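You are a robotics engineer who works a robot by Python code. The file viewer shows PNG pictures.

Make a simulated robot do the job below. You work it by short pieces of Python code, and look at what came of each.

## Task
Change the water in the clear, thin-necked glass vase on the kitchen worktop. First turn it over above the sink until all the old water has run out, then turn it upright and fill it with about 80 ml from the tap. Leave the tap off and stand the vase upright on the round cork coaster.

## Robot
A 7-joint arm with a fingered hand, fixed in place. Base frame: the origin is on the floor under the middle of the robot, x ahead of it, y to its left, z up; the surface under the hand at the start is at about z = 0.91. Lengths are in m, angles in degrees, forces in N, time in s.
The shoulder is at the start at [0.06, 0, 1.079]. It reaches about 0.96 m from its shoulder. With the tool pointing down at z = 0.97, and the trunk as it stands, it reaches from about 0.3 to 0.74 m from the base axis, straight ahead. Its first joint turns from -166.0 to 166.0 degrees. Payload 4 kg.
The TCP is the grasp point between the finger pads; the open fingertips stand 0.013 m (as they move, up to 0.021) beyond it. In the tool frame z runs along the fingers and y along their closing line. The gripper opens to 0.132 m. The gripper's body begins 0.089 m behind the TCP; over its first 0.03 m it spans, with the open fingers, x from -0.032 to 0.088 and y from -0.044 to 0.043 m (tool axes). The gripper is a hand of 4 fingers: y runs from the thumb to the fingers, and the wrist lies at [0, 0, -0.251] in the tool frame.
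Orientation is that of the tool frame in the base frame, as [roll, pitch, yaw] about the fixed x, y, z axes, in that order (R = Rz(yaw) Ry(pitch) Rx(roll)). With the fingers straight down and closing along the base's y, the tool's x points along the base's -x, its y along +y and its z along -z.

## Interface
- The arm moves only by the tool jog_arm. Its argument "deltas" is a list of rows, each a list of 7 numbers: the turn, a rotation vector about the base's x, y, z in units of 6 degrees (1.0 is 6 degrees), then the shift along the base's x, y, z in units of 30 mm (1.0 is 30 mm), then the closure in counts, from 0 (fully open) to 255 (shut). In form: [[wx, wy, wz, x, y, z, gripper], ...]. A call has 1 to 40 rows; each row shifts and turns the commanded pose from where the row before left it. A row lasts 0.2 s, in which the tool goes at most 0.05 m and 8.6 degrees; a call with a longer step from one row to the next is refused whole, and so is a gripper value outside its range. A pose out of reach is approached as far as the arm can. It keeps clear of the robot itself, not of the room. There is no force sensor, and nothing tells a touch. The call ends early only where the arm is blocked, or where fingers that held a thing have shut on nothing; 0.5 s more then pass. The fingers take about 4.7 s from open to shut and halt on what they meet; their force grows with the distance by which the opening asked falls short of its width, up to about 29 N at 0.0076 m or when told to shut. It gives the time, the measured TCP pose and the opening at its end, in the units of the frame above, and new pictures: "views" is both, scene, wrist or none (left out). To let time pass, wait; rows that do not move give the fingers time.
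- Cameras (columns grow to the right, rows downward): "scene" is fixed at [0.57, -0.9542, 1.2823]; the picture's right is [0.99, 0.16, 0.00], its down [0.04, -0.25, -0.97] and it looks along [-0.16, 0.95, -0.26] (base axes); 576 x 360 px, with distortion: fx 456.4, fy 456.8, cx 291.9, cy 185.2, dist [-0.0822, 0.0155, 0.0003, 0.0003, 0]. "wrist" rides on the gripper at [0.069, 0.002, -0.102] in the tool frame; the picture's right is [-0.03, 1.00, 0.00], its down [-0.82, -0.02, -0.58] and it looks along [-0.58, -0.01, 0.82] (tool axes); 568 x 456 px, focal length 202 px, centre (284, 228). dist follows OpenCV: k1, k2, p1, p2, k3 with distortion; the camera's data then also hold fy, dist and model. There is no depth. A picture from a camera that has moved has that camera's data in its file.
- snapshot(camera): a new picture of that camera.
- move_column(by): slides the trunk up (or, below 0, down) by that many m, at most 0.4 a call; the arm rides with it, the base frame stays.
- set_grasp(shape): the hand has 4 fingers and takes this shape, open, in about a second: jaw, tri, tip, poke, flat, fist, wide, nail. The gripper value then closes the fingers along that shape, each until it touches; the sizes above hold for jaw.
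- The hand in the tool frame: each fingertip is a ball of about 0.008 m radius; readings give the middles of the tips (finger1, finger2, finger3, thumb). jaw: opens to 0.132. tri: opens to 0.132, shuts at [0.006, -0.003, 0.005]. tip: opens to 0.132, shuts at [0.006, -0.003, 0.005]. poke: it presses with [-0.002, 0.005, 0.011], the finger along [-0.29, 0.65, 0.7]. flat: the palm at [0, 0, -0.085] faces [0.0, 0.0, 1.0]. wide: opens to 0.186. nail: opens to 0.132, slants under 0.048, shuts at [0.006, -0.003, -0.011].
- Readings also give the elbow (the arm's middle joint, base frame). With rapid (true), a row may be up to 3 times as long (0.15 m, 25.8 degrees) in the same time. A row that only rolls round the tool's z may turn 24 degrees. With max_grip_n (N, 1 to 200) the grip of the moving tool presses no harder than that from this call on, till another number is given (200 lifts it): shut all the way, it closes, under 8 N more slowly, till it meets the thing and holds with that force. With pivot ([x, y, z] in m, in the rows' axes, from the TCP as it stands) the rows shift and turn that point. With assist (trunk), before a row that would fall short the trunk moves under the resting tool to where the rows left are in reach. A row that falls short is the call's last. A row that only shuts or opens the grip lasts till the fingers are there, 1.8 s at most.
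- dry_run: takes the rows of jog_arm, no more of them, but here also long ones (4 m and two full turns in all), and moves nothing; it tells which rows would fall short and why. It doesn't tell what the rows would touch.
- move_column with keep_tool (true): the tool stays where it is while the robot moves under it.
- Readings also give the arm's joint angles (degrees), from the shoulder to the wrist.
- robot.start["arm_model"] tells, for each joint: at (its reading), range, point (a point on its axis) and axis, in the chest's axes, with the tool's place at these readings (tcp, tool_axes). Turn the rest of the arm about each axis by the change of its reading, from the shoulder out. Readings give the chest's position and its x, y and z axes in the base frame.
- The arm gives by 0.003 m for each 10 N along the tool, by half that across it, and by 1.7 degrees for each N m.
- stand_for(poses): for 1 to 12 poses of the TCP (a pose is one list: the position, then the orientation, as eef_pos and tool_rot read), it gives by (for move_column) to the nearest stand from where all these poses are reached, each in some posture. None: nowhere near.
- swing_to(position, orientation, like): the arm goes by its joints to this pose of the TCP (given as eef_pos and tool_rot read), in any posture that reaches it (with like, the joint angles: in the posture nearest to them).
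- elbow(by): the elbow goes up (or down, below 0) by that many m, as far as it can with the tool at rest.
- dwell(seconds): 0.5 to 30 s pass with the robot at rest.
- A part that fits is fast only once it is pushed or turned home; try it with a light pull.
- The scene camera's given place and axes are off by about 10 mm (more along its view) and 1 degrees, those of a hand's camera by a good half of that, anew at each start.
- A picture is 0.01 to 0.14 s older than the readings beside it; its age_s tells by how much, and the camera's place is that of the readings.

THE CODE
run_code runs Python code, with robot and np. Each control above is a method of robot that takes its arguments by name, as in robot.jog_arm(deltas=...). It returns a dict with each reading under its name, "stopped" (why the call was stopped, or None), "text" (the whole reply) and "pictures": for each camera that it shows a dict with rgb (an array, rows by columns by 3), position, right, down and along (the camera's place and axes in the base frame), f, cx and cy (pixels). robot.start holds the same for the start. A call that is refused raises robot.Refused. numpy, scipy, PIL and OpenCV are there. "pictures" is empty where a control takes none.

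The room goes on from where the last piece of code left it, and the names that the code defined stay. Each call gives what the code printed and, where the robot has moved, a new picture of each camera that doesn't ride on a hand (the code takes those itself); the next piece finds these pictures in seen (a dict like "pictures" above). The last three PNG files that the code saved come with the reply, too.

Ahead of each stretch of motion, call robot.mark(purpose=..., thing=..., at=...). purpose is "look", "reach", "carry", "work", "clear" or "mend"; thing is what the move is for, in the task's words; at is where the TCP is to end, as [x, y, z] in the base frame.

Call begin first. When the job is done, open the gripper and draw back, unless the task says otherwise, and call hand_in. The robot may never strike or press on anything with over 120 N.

Request:
begin()

```text
The code runs in /workdir/runs/start0.
time_s: 0.0
eef_pos: [0.2723, -0.3115, 1.2757]
tool_rot: [-179.8, 0.0, 179.9]
grip_width: 0.1316
shape: jaw
fingertips: [[0.0178, 0.074, 0.0051], [-0.0175, 0.0741, 0.0046], [-0.0175, -0.0739, 0.0049], [0.0175, -0.0738, 0.0052]]
joint angles: [58.3, 2.6, 2.8, 79.7, -0.2, 97.7, -145.4]
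elbow: [0.09, -0.044, 1.4463]
trunk travel left (down, up): [-0.524, 0.066]
chest position: [-0.0019, -0.0002, 1.0789]
chest axes: [[1.0, -0.0004, -0.0001], [0.0004, 1.0, 0.0], [0.0001, 0.0, 1.0]]
at 0 s; pictures: scene
```

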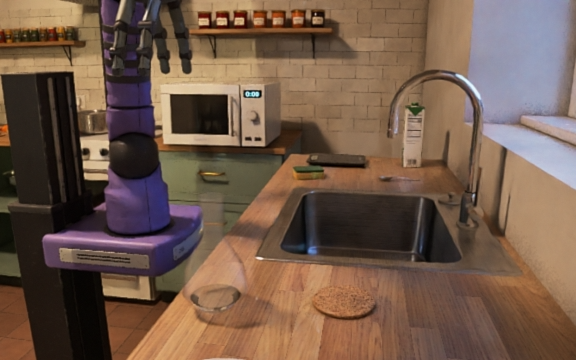

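```python
from PIL import Image
import cv2, json
print({k:v for k,v in robot.start.items() if k not in('pictures','text')})
s=robot.snapshot(camera='scene'); w=robot.snapshot(camera='wrist')
S0=s['pictures']['scene']; W0=w['pictures']['wrist']
for p in (S0,W0): print({k:v for k,v in p.items() if k!='rgb'})
def save(p,name,sc=2,box=None):
    im=Image.fromarray(np.asarray(p['rgb'] if isinstance(p,dict) else p).astype(np.uint8))
    if box: im=im.crop(box)
    im.resize((int(im.width*sc),int(im.height*sc)),Image.BICUBIC).save(name)
save(S0,'s.png',3); save(W0,'w.png',2.5)
```

```text
{'stopped': None, 'time_s': 0.0, 'eef_pos': [0.2723, -0.3115, 1.2757], 'tool_rot': [-179.8, 0.0, 179.9], 'grip_width': 0.1316, 'shape': 'jaw', 'fingertips': [[0.0178, 0.074, 0.0051], [-0.0175, 0.0741, 0.0046], [-0.0175, -0.0739, 0.0049], [0.0175, -0.0738, 0.0052]], 'joint angles': [58.3, 2.6, 2.8, 79.7, -0.2, 97.7, -145.4], 'elbow': [0.09, -0.044, 1.4463], 'trunk travel left (down, up)': [-0.524, 0.066], 'chest position': [-0.0019, -0.0002, 1.0789], 'chest axes': [[1.0, -0.0004, -0.0001], [0.0004, 1.0, 0.0], [0.0001, 0.0, 1.0]], 'arm_model': {'at': [58.27, 2.6, 2.79, 79.69, -0.19, 97.66, -145.43], 'range': [[-164.0, 164.0], [-84.0, 118.0], [-147.0, 147.0], [2.0, 147.0], [-164.0, 164.0], [-115.0, 115.0], [-172.0, 172.0]], 'point': [[0.0599, 0.0, -0.1654], [0.0599, 0.0, 0.0002], [0.0625, -0.0043, 0.111], [0.0899, -0.0451, 0.3677], [0.1463, -0.1274, 0.4191], [0.2724, -0.3108, 0.4493], [0.2724, -0.3109, 0.3793]], 'axis': [[0.0001, 0.0, -1.0], [0.8505, 0.526, 0.0001], [0.0237, -0.0385, 0.999], [0.8239, 0.5667, 0.0023], [0.5613, -0.8166, 0.1343], [0.8242, 0.5664, -0.0009], [-0.0002, -0.0013, -1.0]], 'slides': [False, False, False, False, False, False, False], 'tcp': [0.2724, -0.3112, 0.198], 'tool_axes':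 [[-1.0, 0.0013, 0.0002], [0.0013, 1.0, -0.0013], [-0.0002, -0.0013, -1.0]]}}
{'position': array([ 0.57  , -0.9542,  1.2823]), 'right': array([0.987 , 0.1609, 0.    ]), 'down': array([ 0.0415, -0.2547, -0.9661]), 'along': array([-0.1555,  0.9535, -0.258 ]), 'f': 456.4, 'cx': 291.9, 'cy': 185.2, 'fy': 456.8, 'dist': array([-0.0822,  0.0155,  0.0003,  0.0003,  0.    ]), 'model': 'radial', 'age_s': 0.101}
{'position': array([ 0.2028, -0.3091,  1.3778]), 'right': array([ 0.0255,  0.9996, -0.0022]), 'down': array([ 0.8166, -0.0196,  0.5769]), 'along': array([ 0.5767, -0.0165, -0.8168]), 'f': 202.4, 'cx': 284.0, 'cy': 228.0, 'age_s': 0.046}
at 0 s; pictures: s.png, w.png
```

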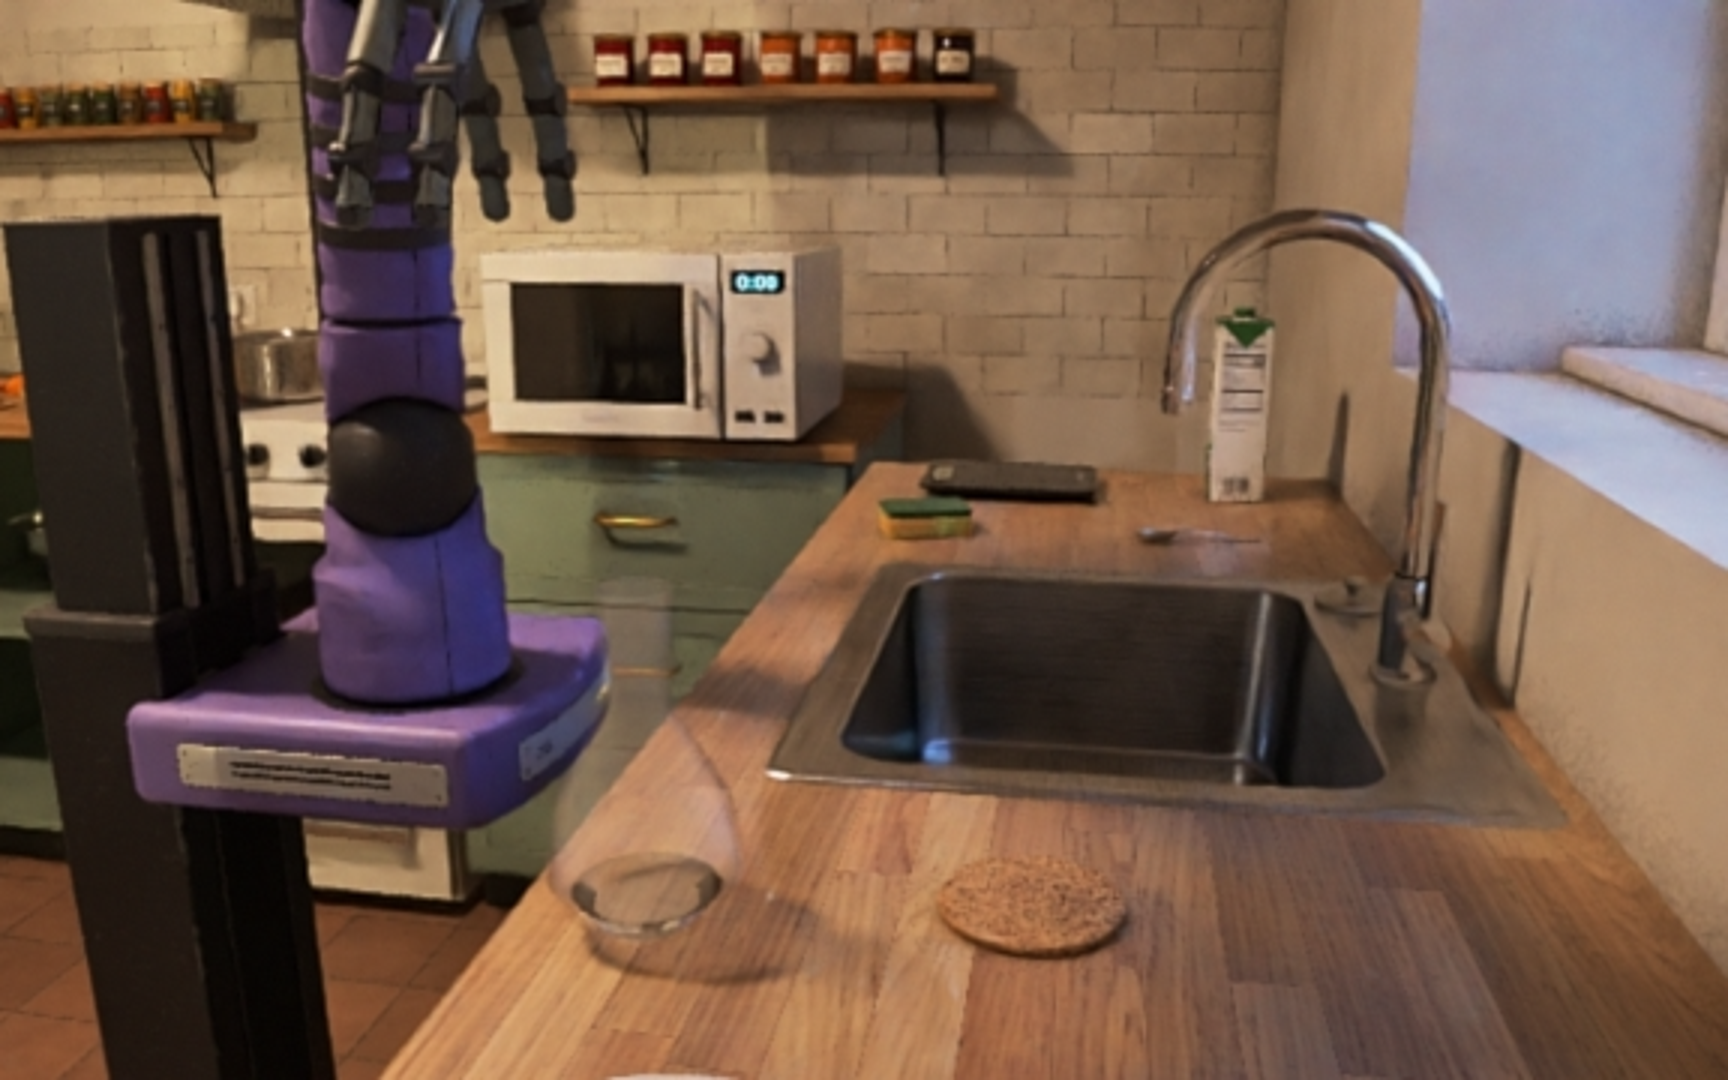

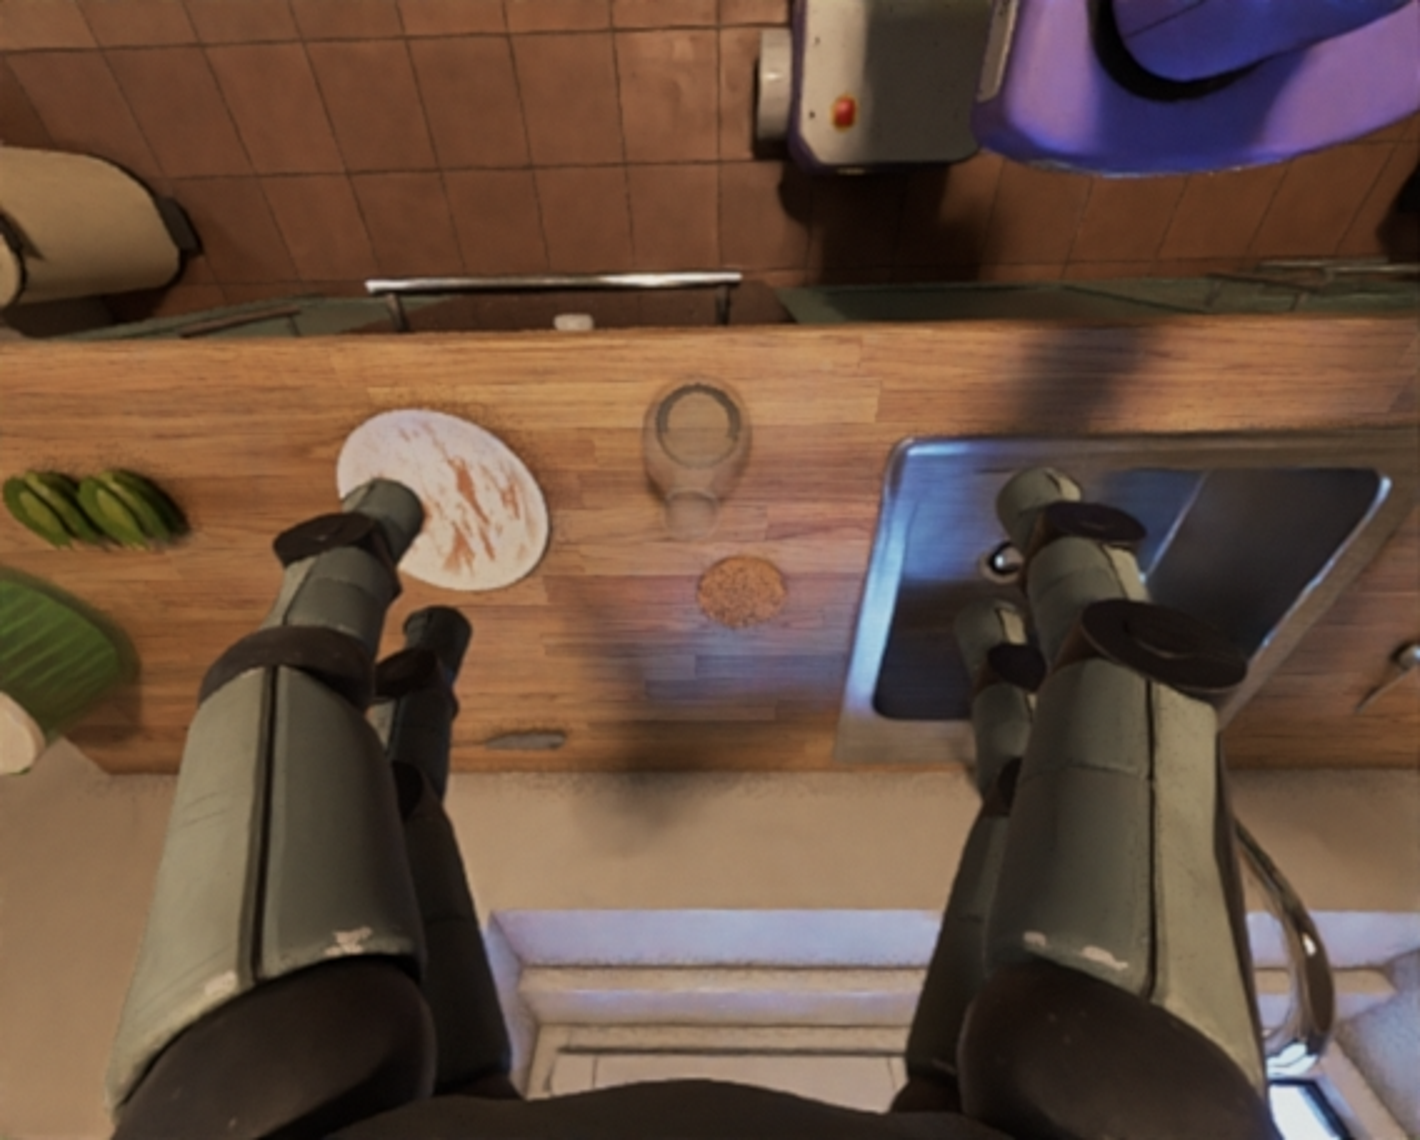

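```python
def avg(cam,n=8):
    ps=[robot.snapshot(camera=cam)['pictures'][cam] for i in range(n)]
    p=dict(ps[-1]); p['rgb']=np.mean([q['rgb'].astype(float) for q in ps],0); return p
S0=avg('scene'); W0=avg('wrist')
def ray(p,u,v):
    if 'dist' in p:
        K=np.array([[p['f'],0,p['cx']],[0,p.get('fy',p['f']),p['cy']],[0,0,1]])
        x,y=cv2.undistortPoints(np.array([[[u,v]]],float),K,np.array(p['dist']))[0,0]
    else: x,y=(u-p['cx'])/p['f'],(v-p['cy'])/p['f']
    d=x*np.array(p['right'])+y*np.array(p['down'])+np.array(p['along'])
    return np.array(p['position']),d/np.linalg.norm(d)
def onz(p,u,v,z):
    o,d=ray(p,u,v); return o+d*(z-o[2])/d[2]
def onax(p,u,v,ax,val):
    o,d=ray(p,u,v); return o+d*(val-o[ax])/d[ax]
def proj(p,X):
    X=np.atleast_2d(X)-np.array(p['position'])
    x=X@p['right']/(X@p['along']); y=X@p['down']/(X@p['along'])
    if 'dist' in p:
        k1,k2,p1,p2,k3=p['dist']; r2=x*x+y*y; k=1+k1*r2+k2*r2**2+k3*r2**3
        x,y=x*k+2*p1*x*y+p2*(r2+2*x*x), y*k+p1*(r2+2*y*y)+2*p2*x*y
    return np.stack([p['cx']+p['f']*x,p['cy']+p.get('fy',p['f'])*y],1)
def tri(obs):
    A=np.zeros((3,3));b=np.zeros(3);rs=[ray(*o) for o in obs]
    for o,d in rs:
        M=np.eye(3)-np.outer(d,d);A+=M;b+=M@o
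    X=np.linalg.solve(A,b)
    return X,[np.linalg.norm(np.cross(X-o,d)) for o,d in rs]
np.set_printoptions(precision=4,suppress=True)
save(S0,'a.png',7,(160,180,280,340)); save(S0,'b.png',6,(370,55,530,260)); save(W0,'c.png',9,(235,135,335,260))
```

```text
at 0 s; pictures: a.png, b.png, c.png
```

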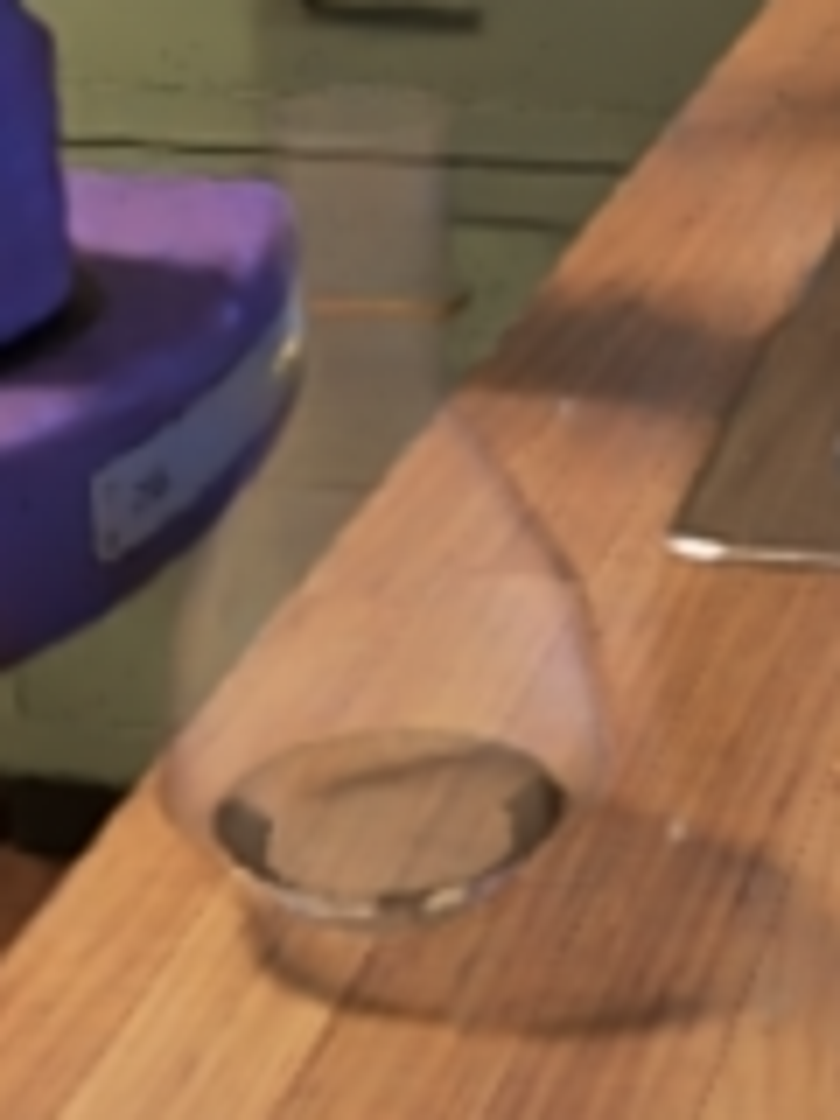

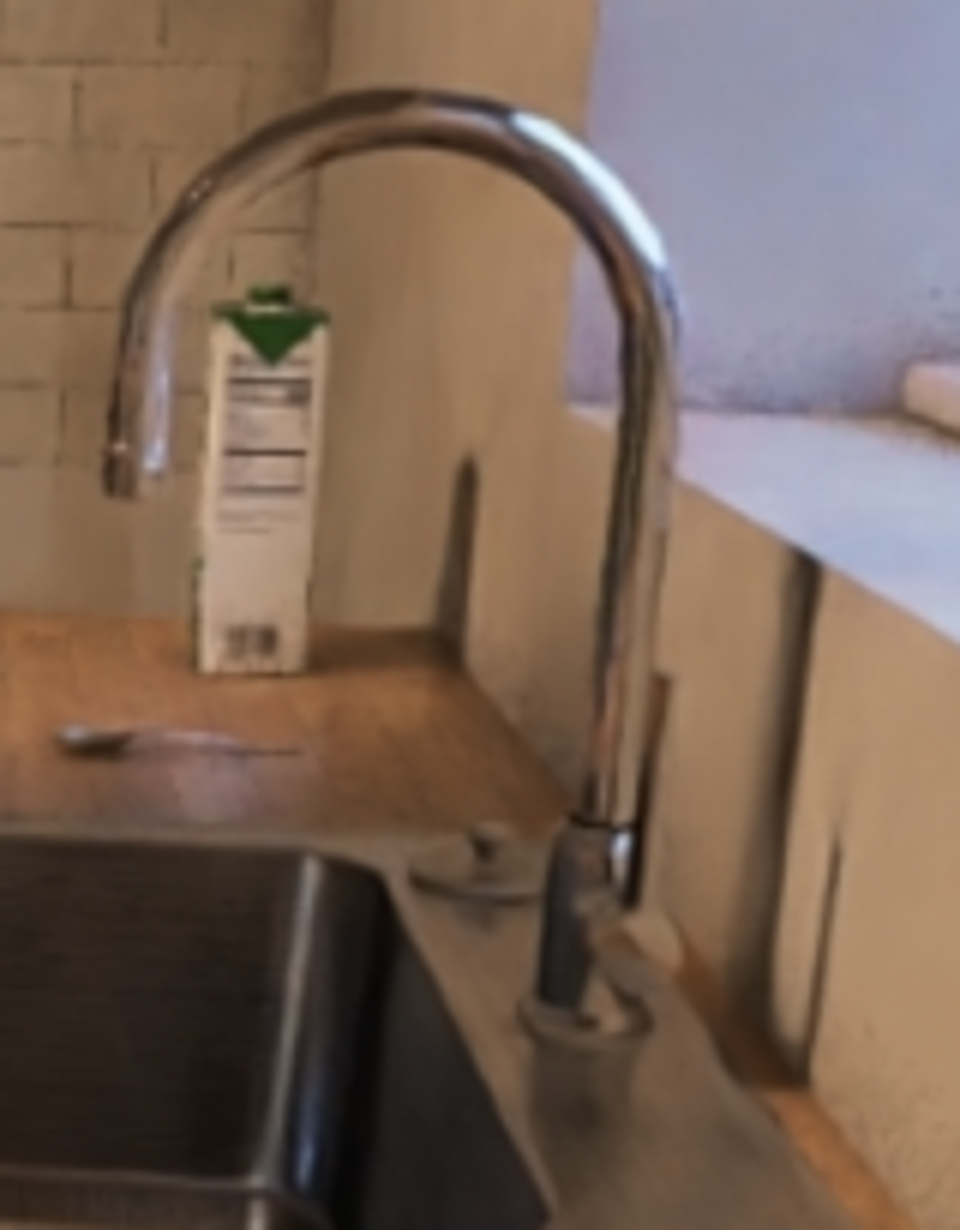

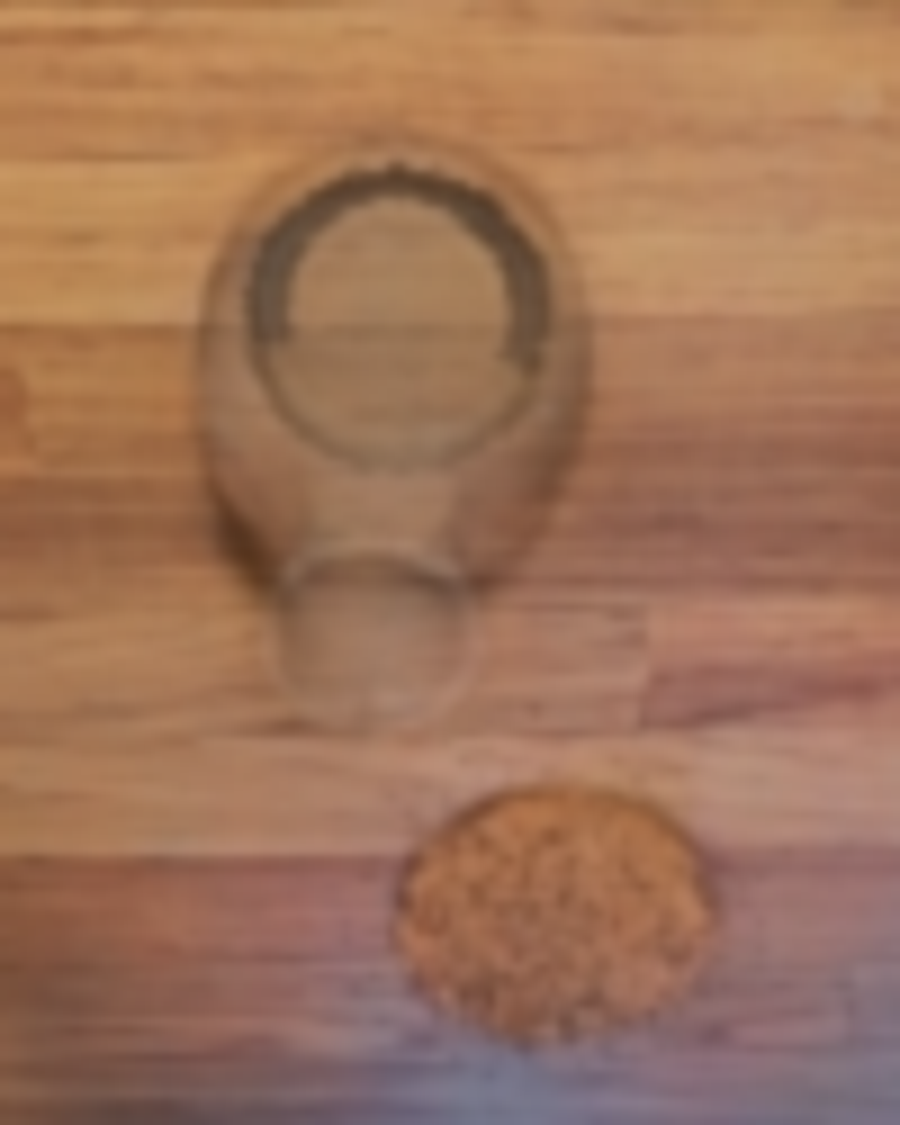

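```python
def A(x,y): return (S0,160+x/7-.5,180+y/7-.5)
def B(x,y): return (S0,370+x/6-.5,55+y/6-.5)
def C(x,y): return (W0,235+x/9-.5,135+y/9-.5)
def SS(x,y): return (S0,x/3-.5,y/3-.5)
def WW(x,y): return (W0,x/2.5-.5,y/2.5-.5)
print('coaster',tri([SS(1032,902),C(556,912)]))
print('water',tri([A(390,812),C(398,322)]))
print('mouth',tri([A(358,112),C(372,640)]))
print('sink corner front near',tri([SS(767,775),WW(897,436)]))
print('sink corner back near',tri([SS(1570,825),WW(835,762)]))
print('basin back near',tri([SS(1380,785),WW(876,715)]))
print('basin front far',tri([SS(925,574),WW(1385,474)]))
print('spoon',tri([SS(1155,536),WW(1408,655)]))
for n,q in dict(coaster=SS(1032,902),cl=SS(936,905),cr=SS(1128,905),tapbase=B(585,1020),b1=SS(835,757),b2=SS(1392,790),b3=SS(1295,588),b4=SS(915,570),edge1=SS(385,1078),edge2=SS(870,463),wall=SS(1728,990),wall2=SS(1335,485)).items(): print(n,onz(*q,0.912))
for n,q in dict(coaster=C(556,912),edge=WW(700,325),wall=WW(700,772)).items(): print(n,onz(*q,0.912))
save(W0,'c.png',5,(325,160,568,330));save(W0,'d.png',8,(470,300,568,456));save(S0,'b.png',14,(440,160,510,240))
```

```text
coaster (array([ 0.5501, -0.2861,  0.9166]), [np.float64(0.005651808306949995), np.float64(0.005651808306949965)])
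water (array([ 0.352 , -0.3295,  0.9302]), [np.float64(0.007771778897227743), np.float64(0.007771778897227649)])
mouth (array([ 0.3514, -0.3292,  1.0956]), [np.float64(0.0066574430350971655), np.float64(0.006657443035097213)])
sink corner front near (array([ 0.3707, -0.1442,  0.916 ]), [np.float64(0.007134075237895674), np.float64(0.007134075237895731)])
sink corner back near (array([ 0.8726, -0.1437,  0.9181]), [np.float64(0.007344612966613834), np.float64(0.007344612966613806)])
basin back near (array([ 0.766 , -0.1   ,  0.9183]), [np.float64(0.007091393255211381), np.float64(0.007091393255211407)])
basin front far (array([0.4145, 0.3175, 0.9289]), [np.float64(0.007177435655007051), np.float64(0.007177435655007132)])
spoon (array([0.6412, 0.4953, 0.9371]), [np.float64(0.011789761776364985), np.float64(0.01178976177636501)])
coaster [ 0.5459 -0.2857  0.912 ]
cl [ 0.4949 -0.297   0.912 ]
cr [ 0.5973 -0.2812  0.912 ]
tapbase [0.8205 0.1215 0.912 ]
b1 [ 0.4031 -0.1088  0.912 ]
b2 [ 0.7688 -0.107   0.912 ]
b3 [0.7669 0.365  0.912 ]
b4 [0.3927 0.3706 0.912 ]
edge1 [ 0.2764 -0.4893  0.912 ]
edge2 [0.254  0.9205 0.912 ]
wall [ 0.8891 -0.3273  0.912 ]
wall2 [0.8842 0.8758 0.912 ]
coaster [ 0.5603 -0.2837  0.912 ]
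edge [ 0.2787 -0.3215  0.912 ]
wall [ 0.916  -0.3459  0.912 ]
at 0 s; pictures: c.png, d.png, b.png
```

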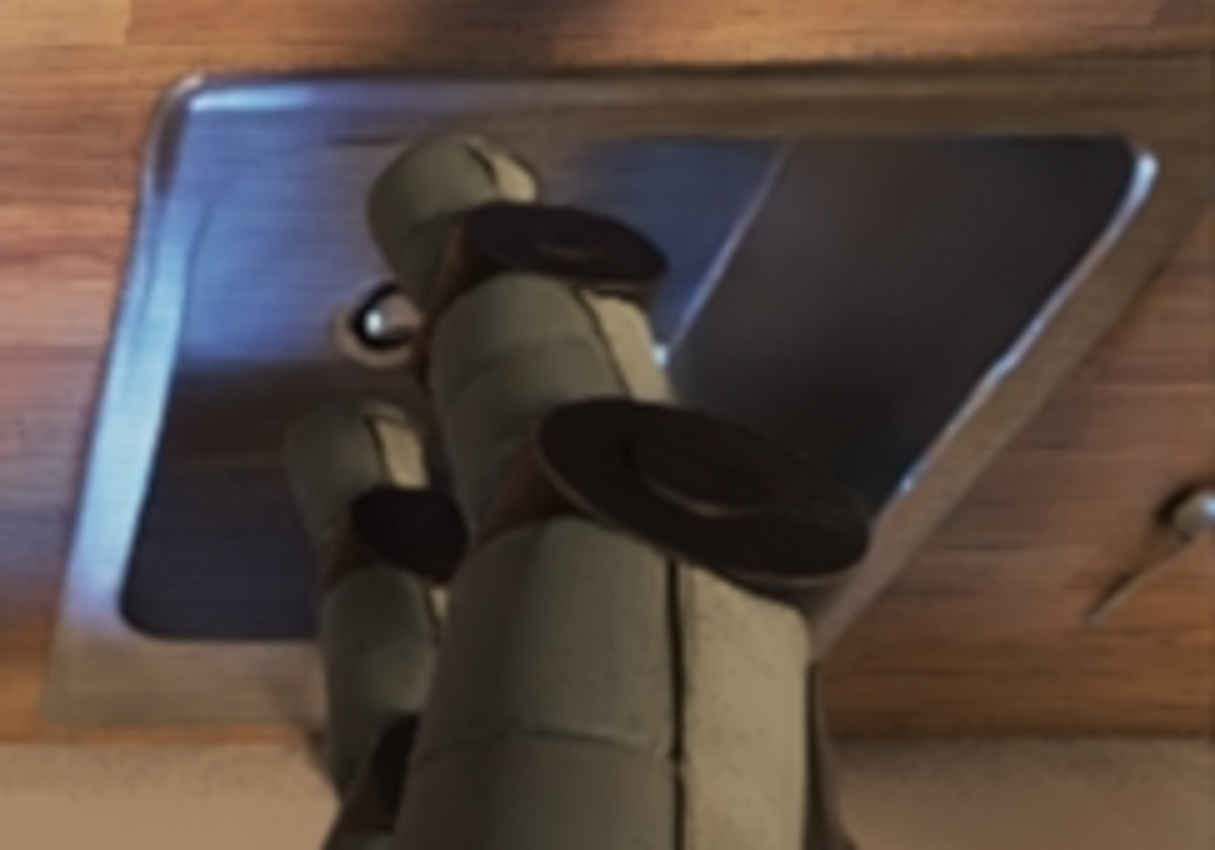

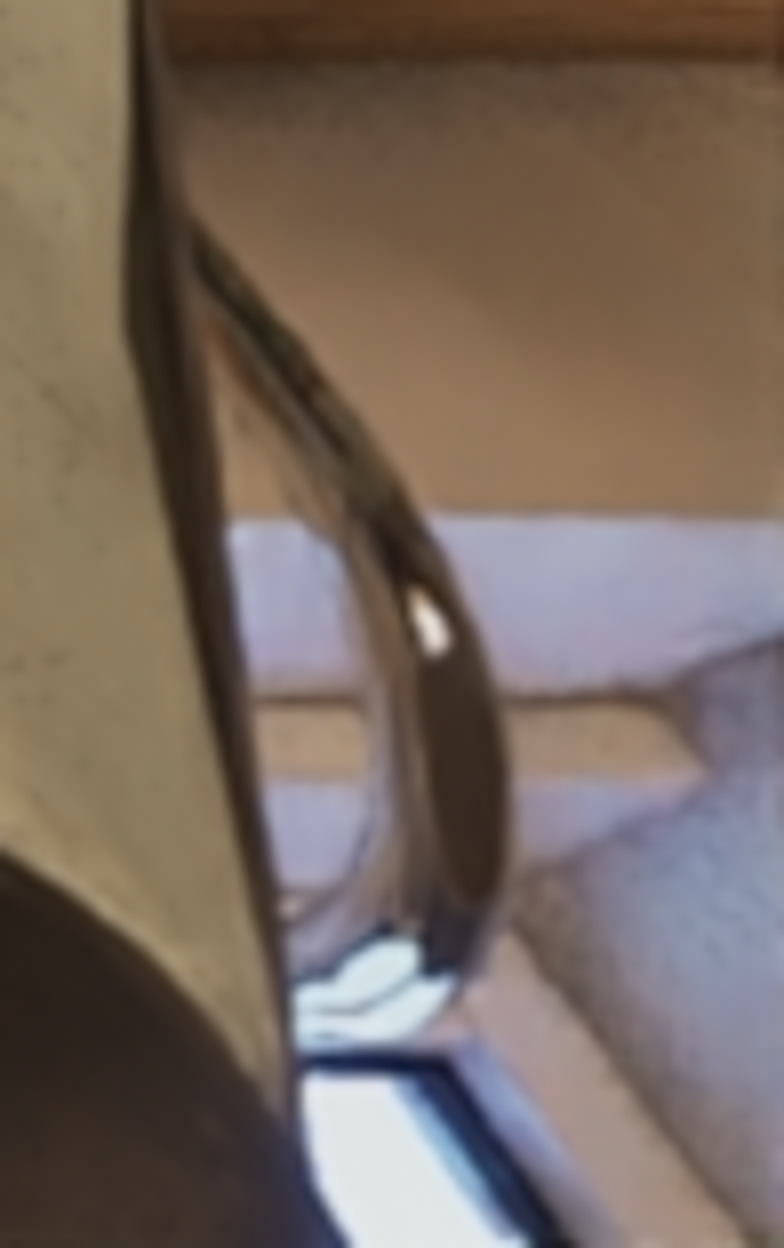

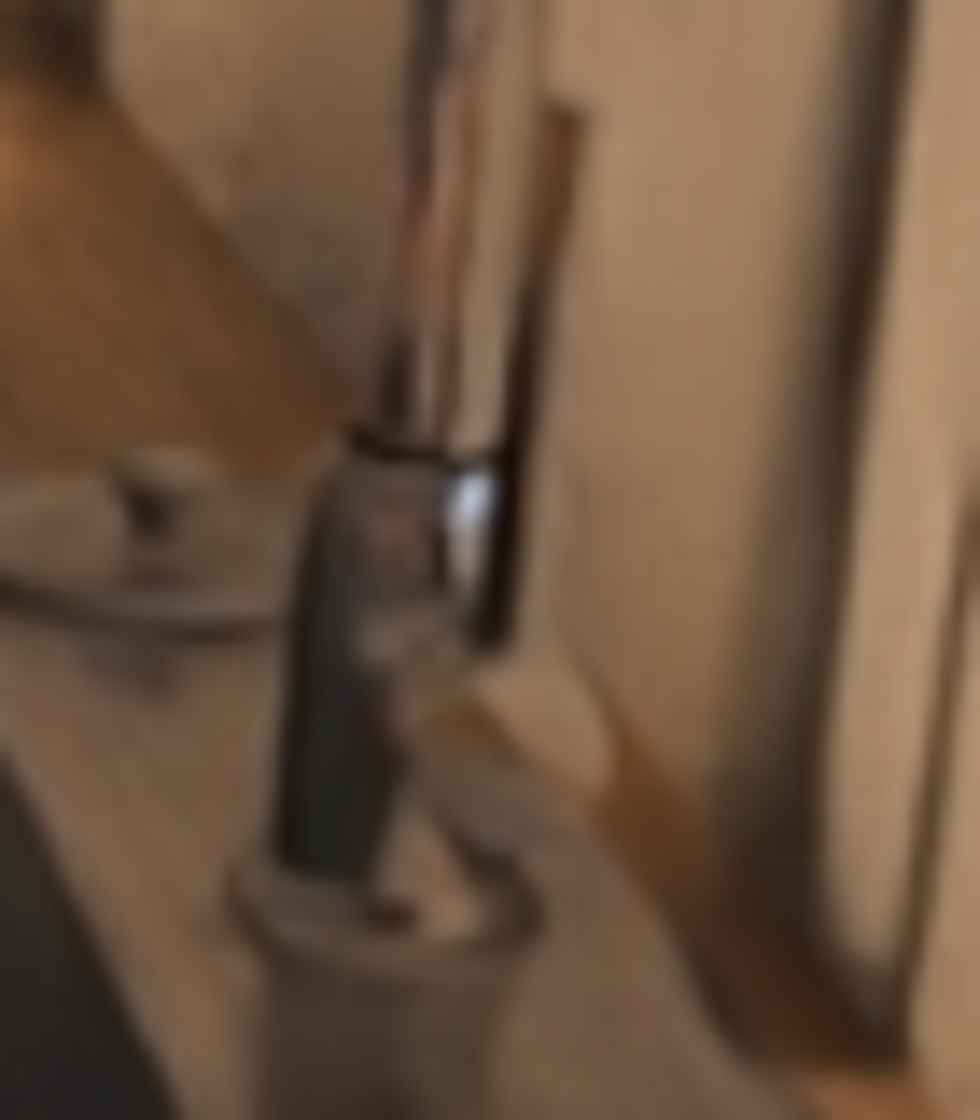

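```python
print('floor far', onax(*SS(1100,745),1,0.355), onax(W0,325+730/5,160+240/5,1,0.345))
for z in (0.70,0.72,0.74): print('drain',onz(W0,325+385/5,160+322/5,z))
print('spout',onax(*B(135,495),1,0.122),'top',onax(*B(420,92),1,0.122),'col',onax(*B(645,450),1,0.122))
def B2(x,y): return (S0,440+x/14-.5,160+y/14-.5)
print('lever top',onax(*B2(575,105),0,0.82),'hub',onax(*B2(540,740),0,0.82),onax(*B2(515,650),0,0.82))
# vase silhouette
for x,y in [(268,115),(447,112),(445,390),(505,480),(570,570),(600,660),(612,750),(160,780),(215,822),(567,803)]:
    o,d=ray(*A(x,y)); c=np.array([0.3455,-0.3315]); t=(c-o[:2])@d[:2]/(d[:2]@d[:2]); P=o+t*d
    print((x,y),P[2],np.cross(np.r_[d[:2]/np.linalg.norm(d[:2]),0],np.r_[P[:2]-c,0])[2])
from scipy.spatial.transform import Rotation as Rot
st=robot.start
def pose(r): return np.array(r['eef_pos']),Rot.from_euler('xyz',r['tool_rot'],degrees=True).as_matrix()
p0,R0=pose(st); tips=p0+np.array(st['fingertips'])@R0.T
def overlay(p,name,pts=None,sc=3,box=None,lines=None,gain=1):
    im=Image.fromarray(np.clip(np.asarray(p['rgb'])*gain,0,255).astype(np.uint8)); box=box or (0,0,im.width,im.height)
    im=im.crop(box); im=np.array(im.resize((int(im.width*sc),int(im.height*sc)),Image.BICUBIC))
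    f=lambda X:(proj(p,X)+.5-np.array(box[:2]))*sc
    if pts is not None:
        for q in f(pts): cv2.drawMarker(im,(int(q[0]),int(q[1])),(0,255,0),cv2.MARKER_CROSS,12,1)
    for L in lines or []:
        for q in f(L): cv2.circle(im,(int(q[0]),int(q[1])),1,(0,255,255),-1)
    Image.fromarray(im).save(name)
overlay(S0,'a.png',tips,10,(95,0,205,85),gain=1.6); overlay(W0,'b.png',tips,4,(100,170,500,330),gain=1.6)
print(w.keys())
```

```text
floor far [0.5858 0.355  0.7406] [0.5767 0.345  0.7475]
drain [0.675  0.1545 0.7   ]
drain [0.661  0.1409 0.72  ]
drain [0.6471 0.1272 0.74  ]
spout [0.631  0.122  1.1175] top [0.7281 0.122  1.2717] col [0.8213 0.122  1.1406]
lever top [0.82   0.0508 1.0689] hub [0.82   0.0304 0.9725] [0.82   0.0517 0.9805]
(268, 115) 1.0931400883915683 0.018525463603025136
(447, 112) 1.091821421990577 -0.019134106225674886
(445, 390) 1.0286723898276404 -0.01617612861645696
(505, 480) 1.0069273065211637 -0.028437472824620343
(570, 570) 0.9848984483303462 -0.04204494577274447
(600, 660) 0.9627617011236973 -0.04806508276108475
(612, 750) 0.940293358990102 -0.05011495835306322
(160, 780) 0.9419026569774911 0.050903501250125986
(215, 822) 0.929624978106945 0.03958611982836658
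(567, 803) 0.9271090223199778 -0.03950202665105282
dict_keys(['stopped', 'text', 'taken', 'pictures'])
at 0 s; pictures: a.png, b.png
```

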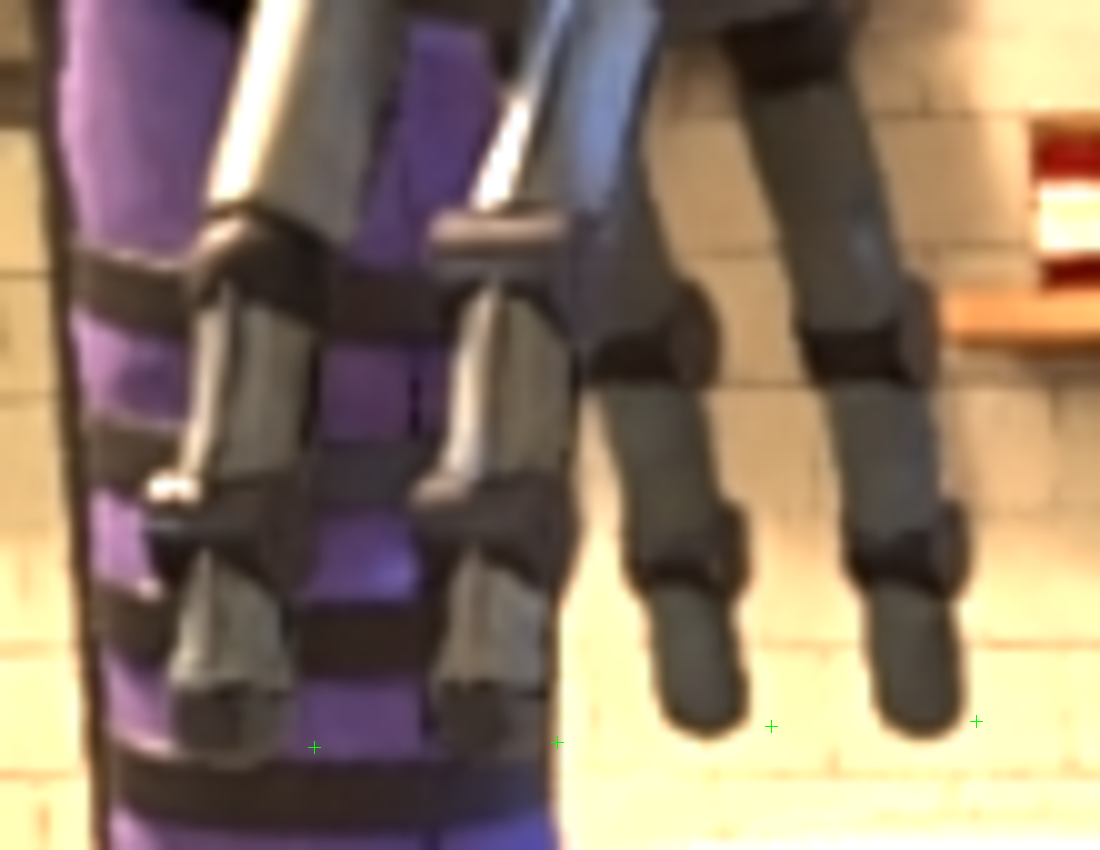

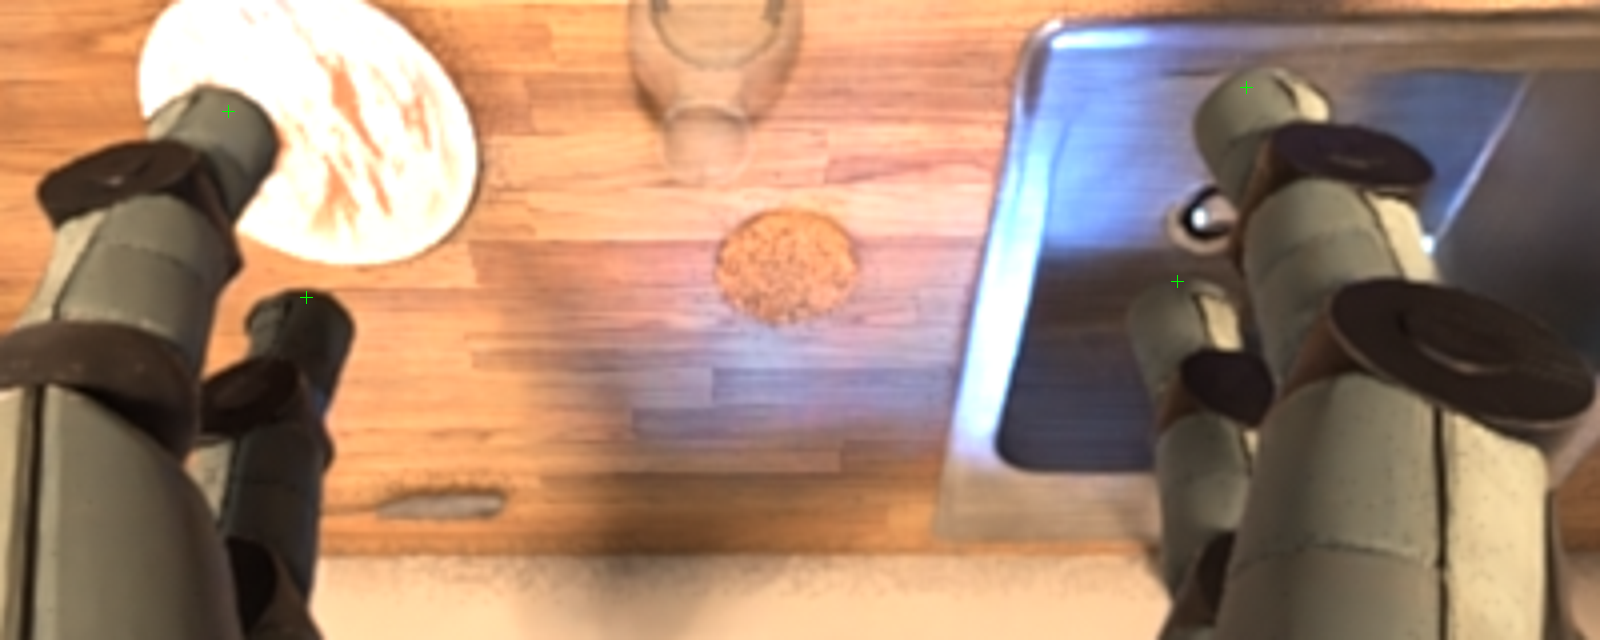

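```python
from scipy.optimize import least_squares
def corr(p,c):
    q=dict(p); M=np.stack([p['right'],p['down'],p['along']],1).astype(float)
    U,_,Vt=np.linalg.svd(M); M=U@Vt
    q['position']=np.array(p['position'])+M@c[:3]; M=M@Rot.from_rotvec(c[3:6]).as_matrix()
    q['right'],q['down'],q['along']=M.T; return q
known=[]; ties={}
for i,(x,y) in enumerate([(703,692),(918,692),(492,712),(232,712)]): known.append(((S0,95+x/10-.5,y/10-.5),tips[i],0.8))
for i,(x,y) in enumerate([(1260,122),(1178,325),(303,335),(216,140)]): known.append(((W0,100+x/4-.5,170+y/4-.5),tips[i],1.5))
ties=dict(coaster=[SS(1032,902),C(556,912)],water=[A(390,812),C(398,322)],mouth=[A(358,112),C(372,640)],c1=[SS(767,775),WW(897,436)],c2=[SS(1570,825),WW(835,762)])
zprior=dict(coaster=(0.916,0.004),c1=(0.912,0.004),c2=(0.912,0.004))
cs=np.zeros(6);cw=np.zeros(6)
def cc(p): return corr(p,cs if 'dist' in p else cw)
def BA(verbose=True):
    global cs,cw,PT
    names=list(ties); x0=np.r_[cs,cw,np.concatenate([tri([(cc(o[0]),o[1],o[2]) for o in ties[n]])[0] for n in names])]
    def res(x):
        cache={}
        def g(p):
            if id(p) not in cache: cache[id(p)]=corr(p,x[:6] if 'dist' in p else x[6:12])
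            return cache[id(p)]
        r=[x[:6]/np.array([.006,.006,.01,.011,.011,.011]),x[6:12]/np.array([.004,.004,.006,.006,.006,.006])]
        for (p,u,v),X,s in known: r.append((proj(g(p),X)[0]-[u,v])/s)
        for i,n in enumerate(names):
            X=x[12+3*i:15+3*i]
            for p,u,v in ties[n]: r.append((proj(g(p),X)[0]-[u,v])/0.8)
            if n in zprior: r.append([(X[2]-zprior[n][0])/zprior[n][1]])
        return np.concatenate(r)
    s=least_squares(res,x0,loss='soft_l1',f_scale=2,x_scale=0.01); cs=s.x[:6];cw=s.x[6:12]
    PT={n:s.x[12+3*i:15+3*i] for i,n in enumerate(names)}
    if verbose:
        print('cs',cs,'cw',cw,'rms',np.sqrt(np.mean(s.fun**2)))
        for n in names: print(n,PT[n],np.round([np.linalg.norm(proj(cc(p),PT[n])[0]-[u,v]) for p,u,v in ties[n]],1))
BA()
am=st['arm_model']
def fk(q,cz=1.0789):
    R=np.eye(3);t=np.zeros(3);pts=[]
    for i in range(7):
        a=np.array(am['axis'][i]);a/=np.linalg.norm(a);P=np.array(am['point'][i])
        pts.append(R@P+t)
        Ri=Rot.from_rotvec(a*np.radians(q[i]-am['at'][i])).as_matrix()
        t=R@(P-Ri@P)+t;R=R@Ri
    off=np.array([-0.0019,-0.0002,cz])
    return R@np.array(am['tcp'])+t+off,R@np.array(am['tool_axes']).T,np.array(pts)+off
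rng=np.array(am['range'])
def ik(p,R,q0,cz=1.0789,w=0.0002):
    def res(q):
        P,Rq,_=fk(q,cz); return np.r_[(P-p)*10,Rot.from_matrix(Rq@R.T).as_rotvec()*3,(q-q0)*w]
    s=least_squares(res,np.clip(q0,rng[:,0]+.1,rng[:,1]-.1),bounds=(rng[:,0],rng[:,1])); return s.x,np.linalg.norm(s.fun[:6])
def TR(yaw,pitch,roll=0):
    # roll 0: camera below the hand; 180: on top
    y,a=np.radians([yaw,pitch]); z=np.array([np.cos(y)*np.cos(a),np.sin(y)*np.cos(a),-np.sin(a)]); yy=np.array([-np.sin(y),np.cos(y),0])
    return np.stack([np.cross(yy,z),yy,z],1)@Rot.from_euler('z',roll,degrees=True).as_matrix()
def eul(R): return Rot.from_matrix(R).as_euler('xyz',degrees=True)
q0=np.array(st['joint angles']); print(fk(q0)[0])
for yaw in (-60,-40,-20,0,20,40):
  for roll in (0,180):
    qq=q0.copy(); qq[6]=-90+roll; qq[5]=30;qq[3]=120
    q,e=ik(np.array([.36,-.33,1.06]),TR(yaw,25,roll),qq); print(yaw,roll,q.round(0),round(e,3),fk(q)[2][3])
for yaw in (0,12,30):
  for z in (1.06,0.89):
    q,e=ik(np.array([.64,.125,z]),TR(yaw,25,0),np.array([0,10,0,120,0,-10,-90.])); print('sink',yaw,z,q.round(0),round(e,3),fk(q)[2][[3,5]].ravel())
```

```text
cs [ 0.0004 -0.0014  0.011  -0.003   0.0099 -0.0041] cw [ 0.0002 -0.0052  0.0024  0.0024 -0.001  -0.0025] rms 0.5379094777299953
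coaster [ 0.5525 -0.2841  0.9138] [0.3 0.6]
water [ 0.354  -0.3266  0.9272] [0.2 0.3]
mouth [ 0.3541 -0.3268  1.091 ] [0.2 0.2]
c1 [ 0.3739 -0.1404  0.9107] [0.2 0.3]
c2 [ 0.8757 -0.1409  0.9128] [0.2 0.5]
[ 0.2702 -0.3113  1.2768]
-60 0 [  56.    3.   22.  147.   43.  -38. -114.] 0.226 [ 0.0983 -0.0351  1.4467]
-60 180 [ 56.   3.  22. 147.  43. -38.  66.] 0.226 [ 0.0982 -0.035   1.4467]
-40 0 [ 73.   1.  17. 147. -28. -32. -74.] 0.282 [ 0.0816 -0.0394  1.4477]
-40 180 [ 73.   1.  17. 147. -28. -32. 106.] 0.281 [ 0.0816 -0.0393  1.4477]
-20 0 [ 72.   7.   2. 146. -66. -50. -62.] 0.0 [ 0.0835 -0.0767  1.4417]
-20 180 [ 72.   7.   2. 146. -66. -50. 118.] 0.0 [ 0.0835 -0.0767  1.4417]
0 0 [ 77.  15.   0. 133. -94. -62. -54.] 0.0 [ 0.0867 -0.1283  1.4266]
0 180 [-39. -66. -86. 133. -33.  15.  50.] 0.0 [-0.1815 -0.2405  1.2303]
20 0 [ -54.  -40. -117.  118. -139.  -48.  -30.] 0.0 [-0.0627 -0.2248  1.3493]
20 180 [102.  26.  29. 118.  61.  65. -45.] 0.0 [ 0.0358 -0.1937  1.3954]
40 0 [  70.   33.   -7.  102. -123.  -91.  -51.] 0.0 [ 0.133  -0.2189  1.3699]
40 180 [120.  56.  70. 102.  14.  64. -14.] 0.0 [-0.067  -0.2897  1.2754]
sink 0 1.06 [ -22.   19.   -3.  126.   32.  -33. -109.] 0.0 [0.2038 0.0567 1.416  0.4122 0.125  1.1662]
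sink 0 0.89 [-20.  45.  -0. 126.  21. -56. -94.] 0.0 [0.3274 0.0954 1.3163 0.4122 0.1251 0.9962]
sink 12 1.06 [ -8.  18.   4. 128.   2. -31. -93.] 0.0 [0.2071 0.0247 1.4184 0.4172 0.0777 1.1662]
sink 12 0.89 [ -9.  44.   4. 128.   1. -57. -93.] 0.0 [0.3387 0.0471 1.3178 0.4172 0.0777 0.9962]
sink 30 1.06 [ 11.  21.  15. 124. -44. -33. -69.] 0.0 [ 0.2214 -0.0233  1.4119  0.4427  0.0112  1.1662]
sink 30 0.89 [  7.  45.  10. 125. -30. -53. -91.] 0.0 [ 0.3461 -0.0269  1.312   0.4427  0.0112  0.9962]
at 0 s; pictures: none, as the robot has not moved
```

```python
from scipy.spatial.transform import Slerp
from scipy.interpolate import CubicSpline, PchipInterpolator
last=st; grip=0
def rows_from(Ps,Rs,g0,g1,vp=0.035,vr=7.5,ramp=3,gspan=(0,1)):
    Ps=np.array(Ps); Rs=Rot.from_matrix(np.array(Rs))
    dp=np.linalg.norm(np.diff(Ps,axis=0),axis=1)/vp; dr=np.degrees((Rs[1:]*Rs[:-1].inv()).magnitude())/vr
    s=np.r_[0,np.cumsum((dp**4+dr**4)**.25+1e-9)]; L=s[-1]
    n=1
    while True:
        v=np.minimum(1,np.minimum(np.arange(1,n+1),np.arange(n,0,-1))/ramp)
        if v.sum()>=L: break
        n+=1
    u=np.clip(np.r_[0,np.cumsum(v)]/v.sum()*L,0,L)
    P=np.stack([np.interp(u,s,Ps[:,i]) for i in range(3)],1); R=Slerp(s,Rs)(u)
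    w=np.degrees((R[1:]*R[:-1].inv()).as_rotvec())/6; d=np.diff(P,axis=0)/0.03
    g=g0+(g1-g0)*np.clip((np.arange(1,n+1)/n-gspan[0])/(gspan[1]-gspan[0]),0,1)
    return np.c_[w,d,np.round(g)].tolist()
def dense(wps,start=None,blend=0.25):
    # corner-rounded polyline through poses
    wps=[start or pose(last)]+[(np.array(p,float),R) for p,R in wps]; N=60
    t=np.linspace(0,len(wps)-1,N*(len(wps)-1)+1)
    P=np.stack([np.interp(t,range(len(wps)),[w[0][i] for w in wps]) for i in range(3)],1)
    Q=Slerp(range(len(wps)),Rot.from_matrix([w[1] for w in wps]))(t).as_quat()
    for i in range(1,len(Q)):
        if Q[i]@Q[i-1]<0: Q[i]*=-1
    k=int(N*blend)
    if len(wps)>2 and k>0:
        def sm(X):
            Xp=np.r_[2*X[0]-X[k:0:-1],X,2*X[-1]-X[-2:-k-2:-1]]
            return np.stack([np.convolve(Xp[:,i],np.ones(2*k+1)/(2*k+1),'valid') for i in range(X.shape[1])],1)
        P=sm(P);Q=sm(Q)
    return P,Rot.from_quat(Q).as_matrix()
def show(r): print({k:r[k] for k in ('stopped','time_s','eef_pos','tool_rot','grip_width','joint angles','elbow','chest position')})
def run(rows,**kw):
    global last,grip
    for i in range(0,len(rows),40):
        last=robot.jog_arm(deltas=rows[i:i+40],**kw)
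        if last['stopped']: print('STOPPED',last['text']); break
    grip=rows[-1][6]; show(last); return last
def plan(wps,g=None,blend=0.25,**kw):
    P,R=dense(wps,blend=blend); return rows_from(P,R,grip,grip if g is None else g,**kw)
def dry(rows): print(len(rows),robot.dry_run(deltas=rows[:40])['text'])
V=np.array([0.354,-0.3267,0.91]); Rg=TR(20,25,180)
Pg=V+[0,0,0.150]+0.008*Rg[:,2]; Ppre=Pg-0.09*Rg[:,2]
q1,e=ik(Ppre,Rg,np.array([90,20,10,118,61,65,-45.]));print(Pg,Ppre,q1,e)
ts=np.linspace(0,1,61); F=[fk(q0+(q1-q0)*t) for t in ts]
for f in F[::10]: print(f[0],f[1][:,2],f[2][5])
Rs=[f[1] for f in F];Rs[0]=R0;Rs[-1]=Rg
Ps=[p0+(Ppre-p0)*t+np.array([-0.02,0,0.02])*np.sin(np.pi*t) for t in ts]
rows=rows_from(Ps,Rs,0,0,vr=8.3);dry(rows)
```

```text
[ 0.3608 -0.3242  1.0566] [ 0.2842 -0.3521  1.0947] [ 96.0339  21.7973   9.2914 113.6749  57.8749  81.6362 -46.1808] 1.9610912643355227e-05
[ 0.2702 -0.3113  1.2768] [-0.0008 -0.0007 -1.    ] [ 0.2704 -0.3111  1.5281]
[ 0.2783 -0.3109  1.2278] [ 0.0967  0.1771 -0.9794] [ 0.2539 -0.3553  1.474 ]
[ 0.2847 -0.31    1.1873] [ 0.2279  0.325  -0.9178] [ 0.2274 -0.3916  1.418 ]
[ 0.2899 -0.3118  1.1554] [ 0.3852  0.4234 -0.82  ] [ 0.1931 -0.4181  1.3615]
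[ 0.2929 -0.3187  1.1308] [ 0.5543  0.4571 -0.6956] [ 0.1537 -0.4335  1.3057]
[ 0.2918 -0.3322  1.1115] [ 0.7166  0.4186 -0.558 ] [ 0.1118 -0.4374  1.2518]
[ 0.2842 -0.3521  1.0947] [ 0.8517  0.31   -0.4226] [ 0.0702 -0.4301  1.2009]
22 every row is in reach
fingertips at the last pose, as now bent (base frame): [[0.321, -0.417, 1.11], [0.307, -0.423, 1.078], [0.256, -0.283, 1.077], [0.271, -0.278, 1.11]]
at 0 s; pictures: scene
```

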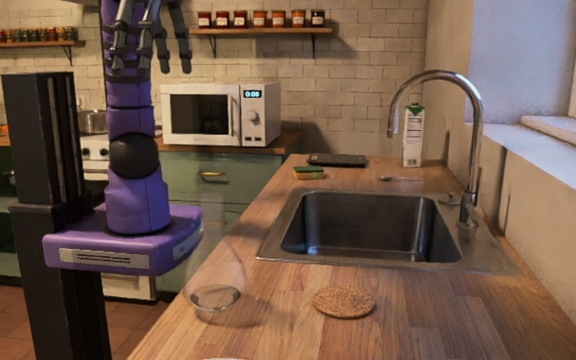

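```python
ft=np.array(st['fingertips'])
cl=min(np.linalg.norm((P+R@f)-np.r_[V[:2],min((P+R@f)[2],1.092)]) for P,R in zip(Ps,Rs) for f in ft); print(cl); assert cl>0.05
robot.mark(purpose='reach',thing='glass vase',at=Pg.tolist())
run(rows)
S1=avg('scene',4);W1=avg('wrist',4);r1=last
def tipsof(r):
    p,R=pose(r); return p+np.array(r['fingertips'])@R.T
prof=[(0,.03),(.017,.042),(.04,.05),(.07,.043),(.095,.028),(.118,.016),(.181,.0187)]
def circ(c,r,n=40,R=np.eye(3)): a=np.linspace(0,2*np.pi,n,endpoint=False); return np.array(c)+r*np.c_[np.cos(a),np.sin(a),0*a]@R.T
L=[circ(V+[0,0,.181],.0187),circ(V+[0,0,.0172],.0395)]
overlay(cc(W1),'a.png',tipsof(last),2.5,lines=L);overlay(cc(S1),'b.png',tipsof(last),5,(40,130,280,340),lines=L)
```

```text
0.094353536701136
{'stopped': None, 'time_s': 5.8, 'eef_pos': [0.2895, -0.3491, 1.0954], 'tool_rot': [-179.7, -65.0, 19.7], 'grip_width': 0.1316, 'joint angles': [72.6, 22.0, -18.7, 114.2, 63.6, 89.6, -50.6], 'elbow': [0.0967, -0.1663, 1.4062], 'chest position': [-0.0003, 0.0007, 1.0781]}
at 6 s; pictures: scene, a.png, b.png
```

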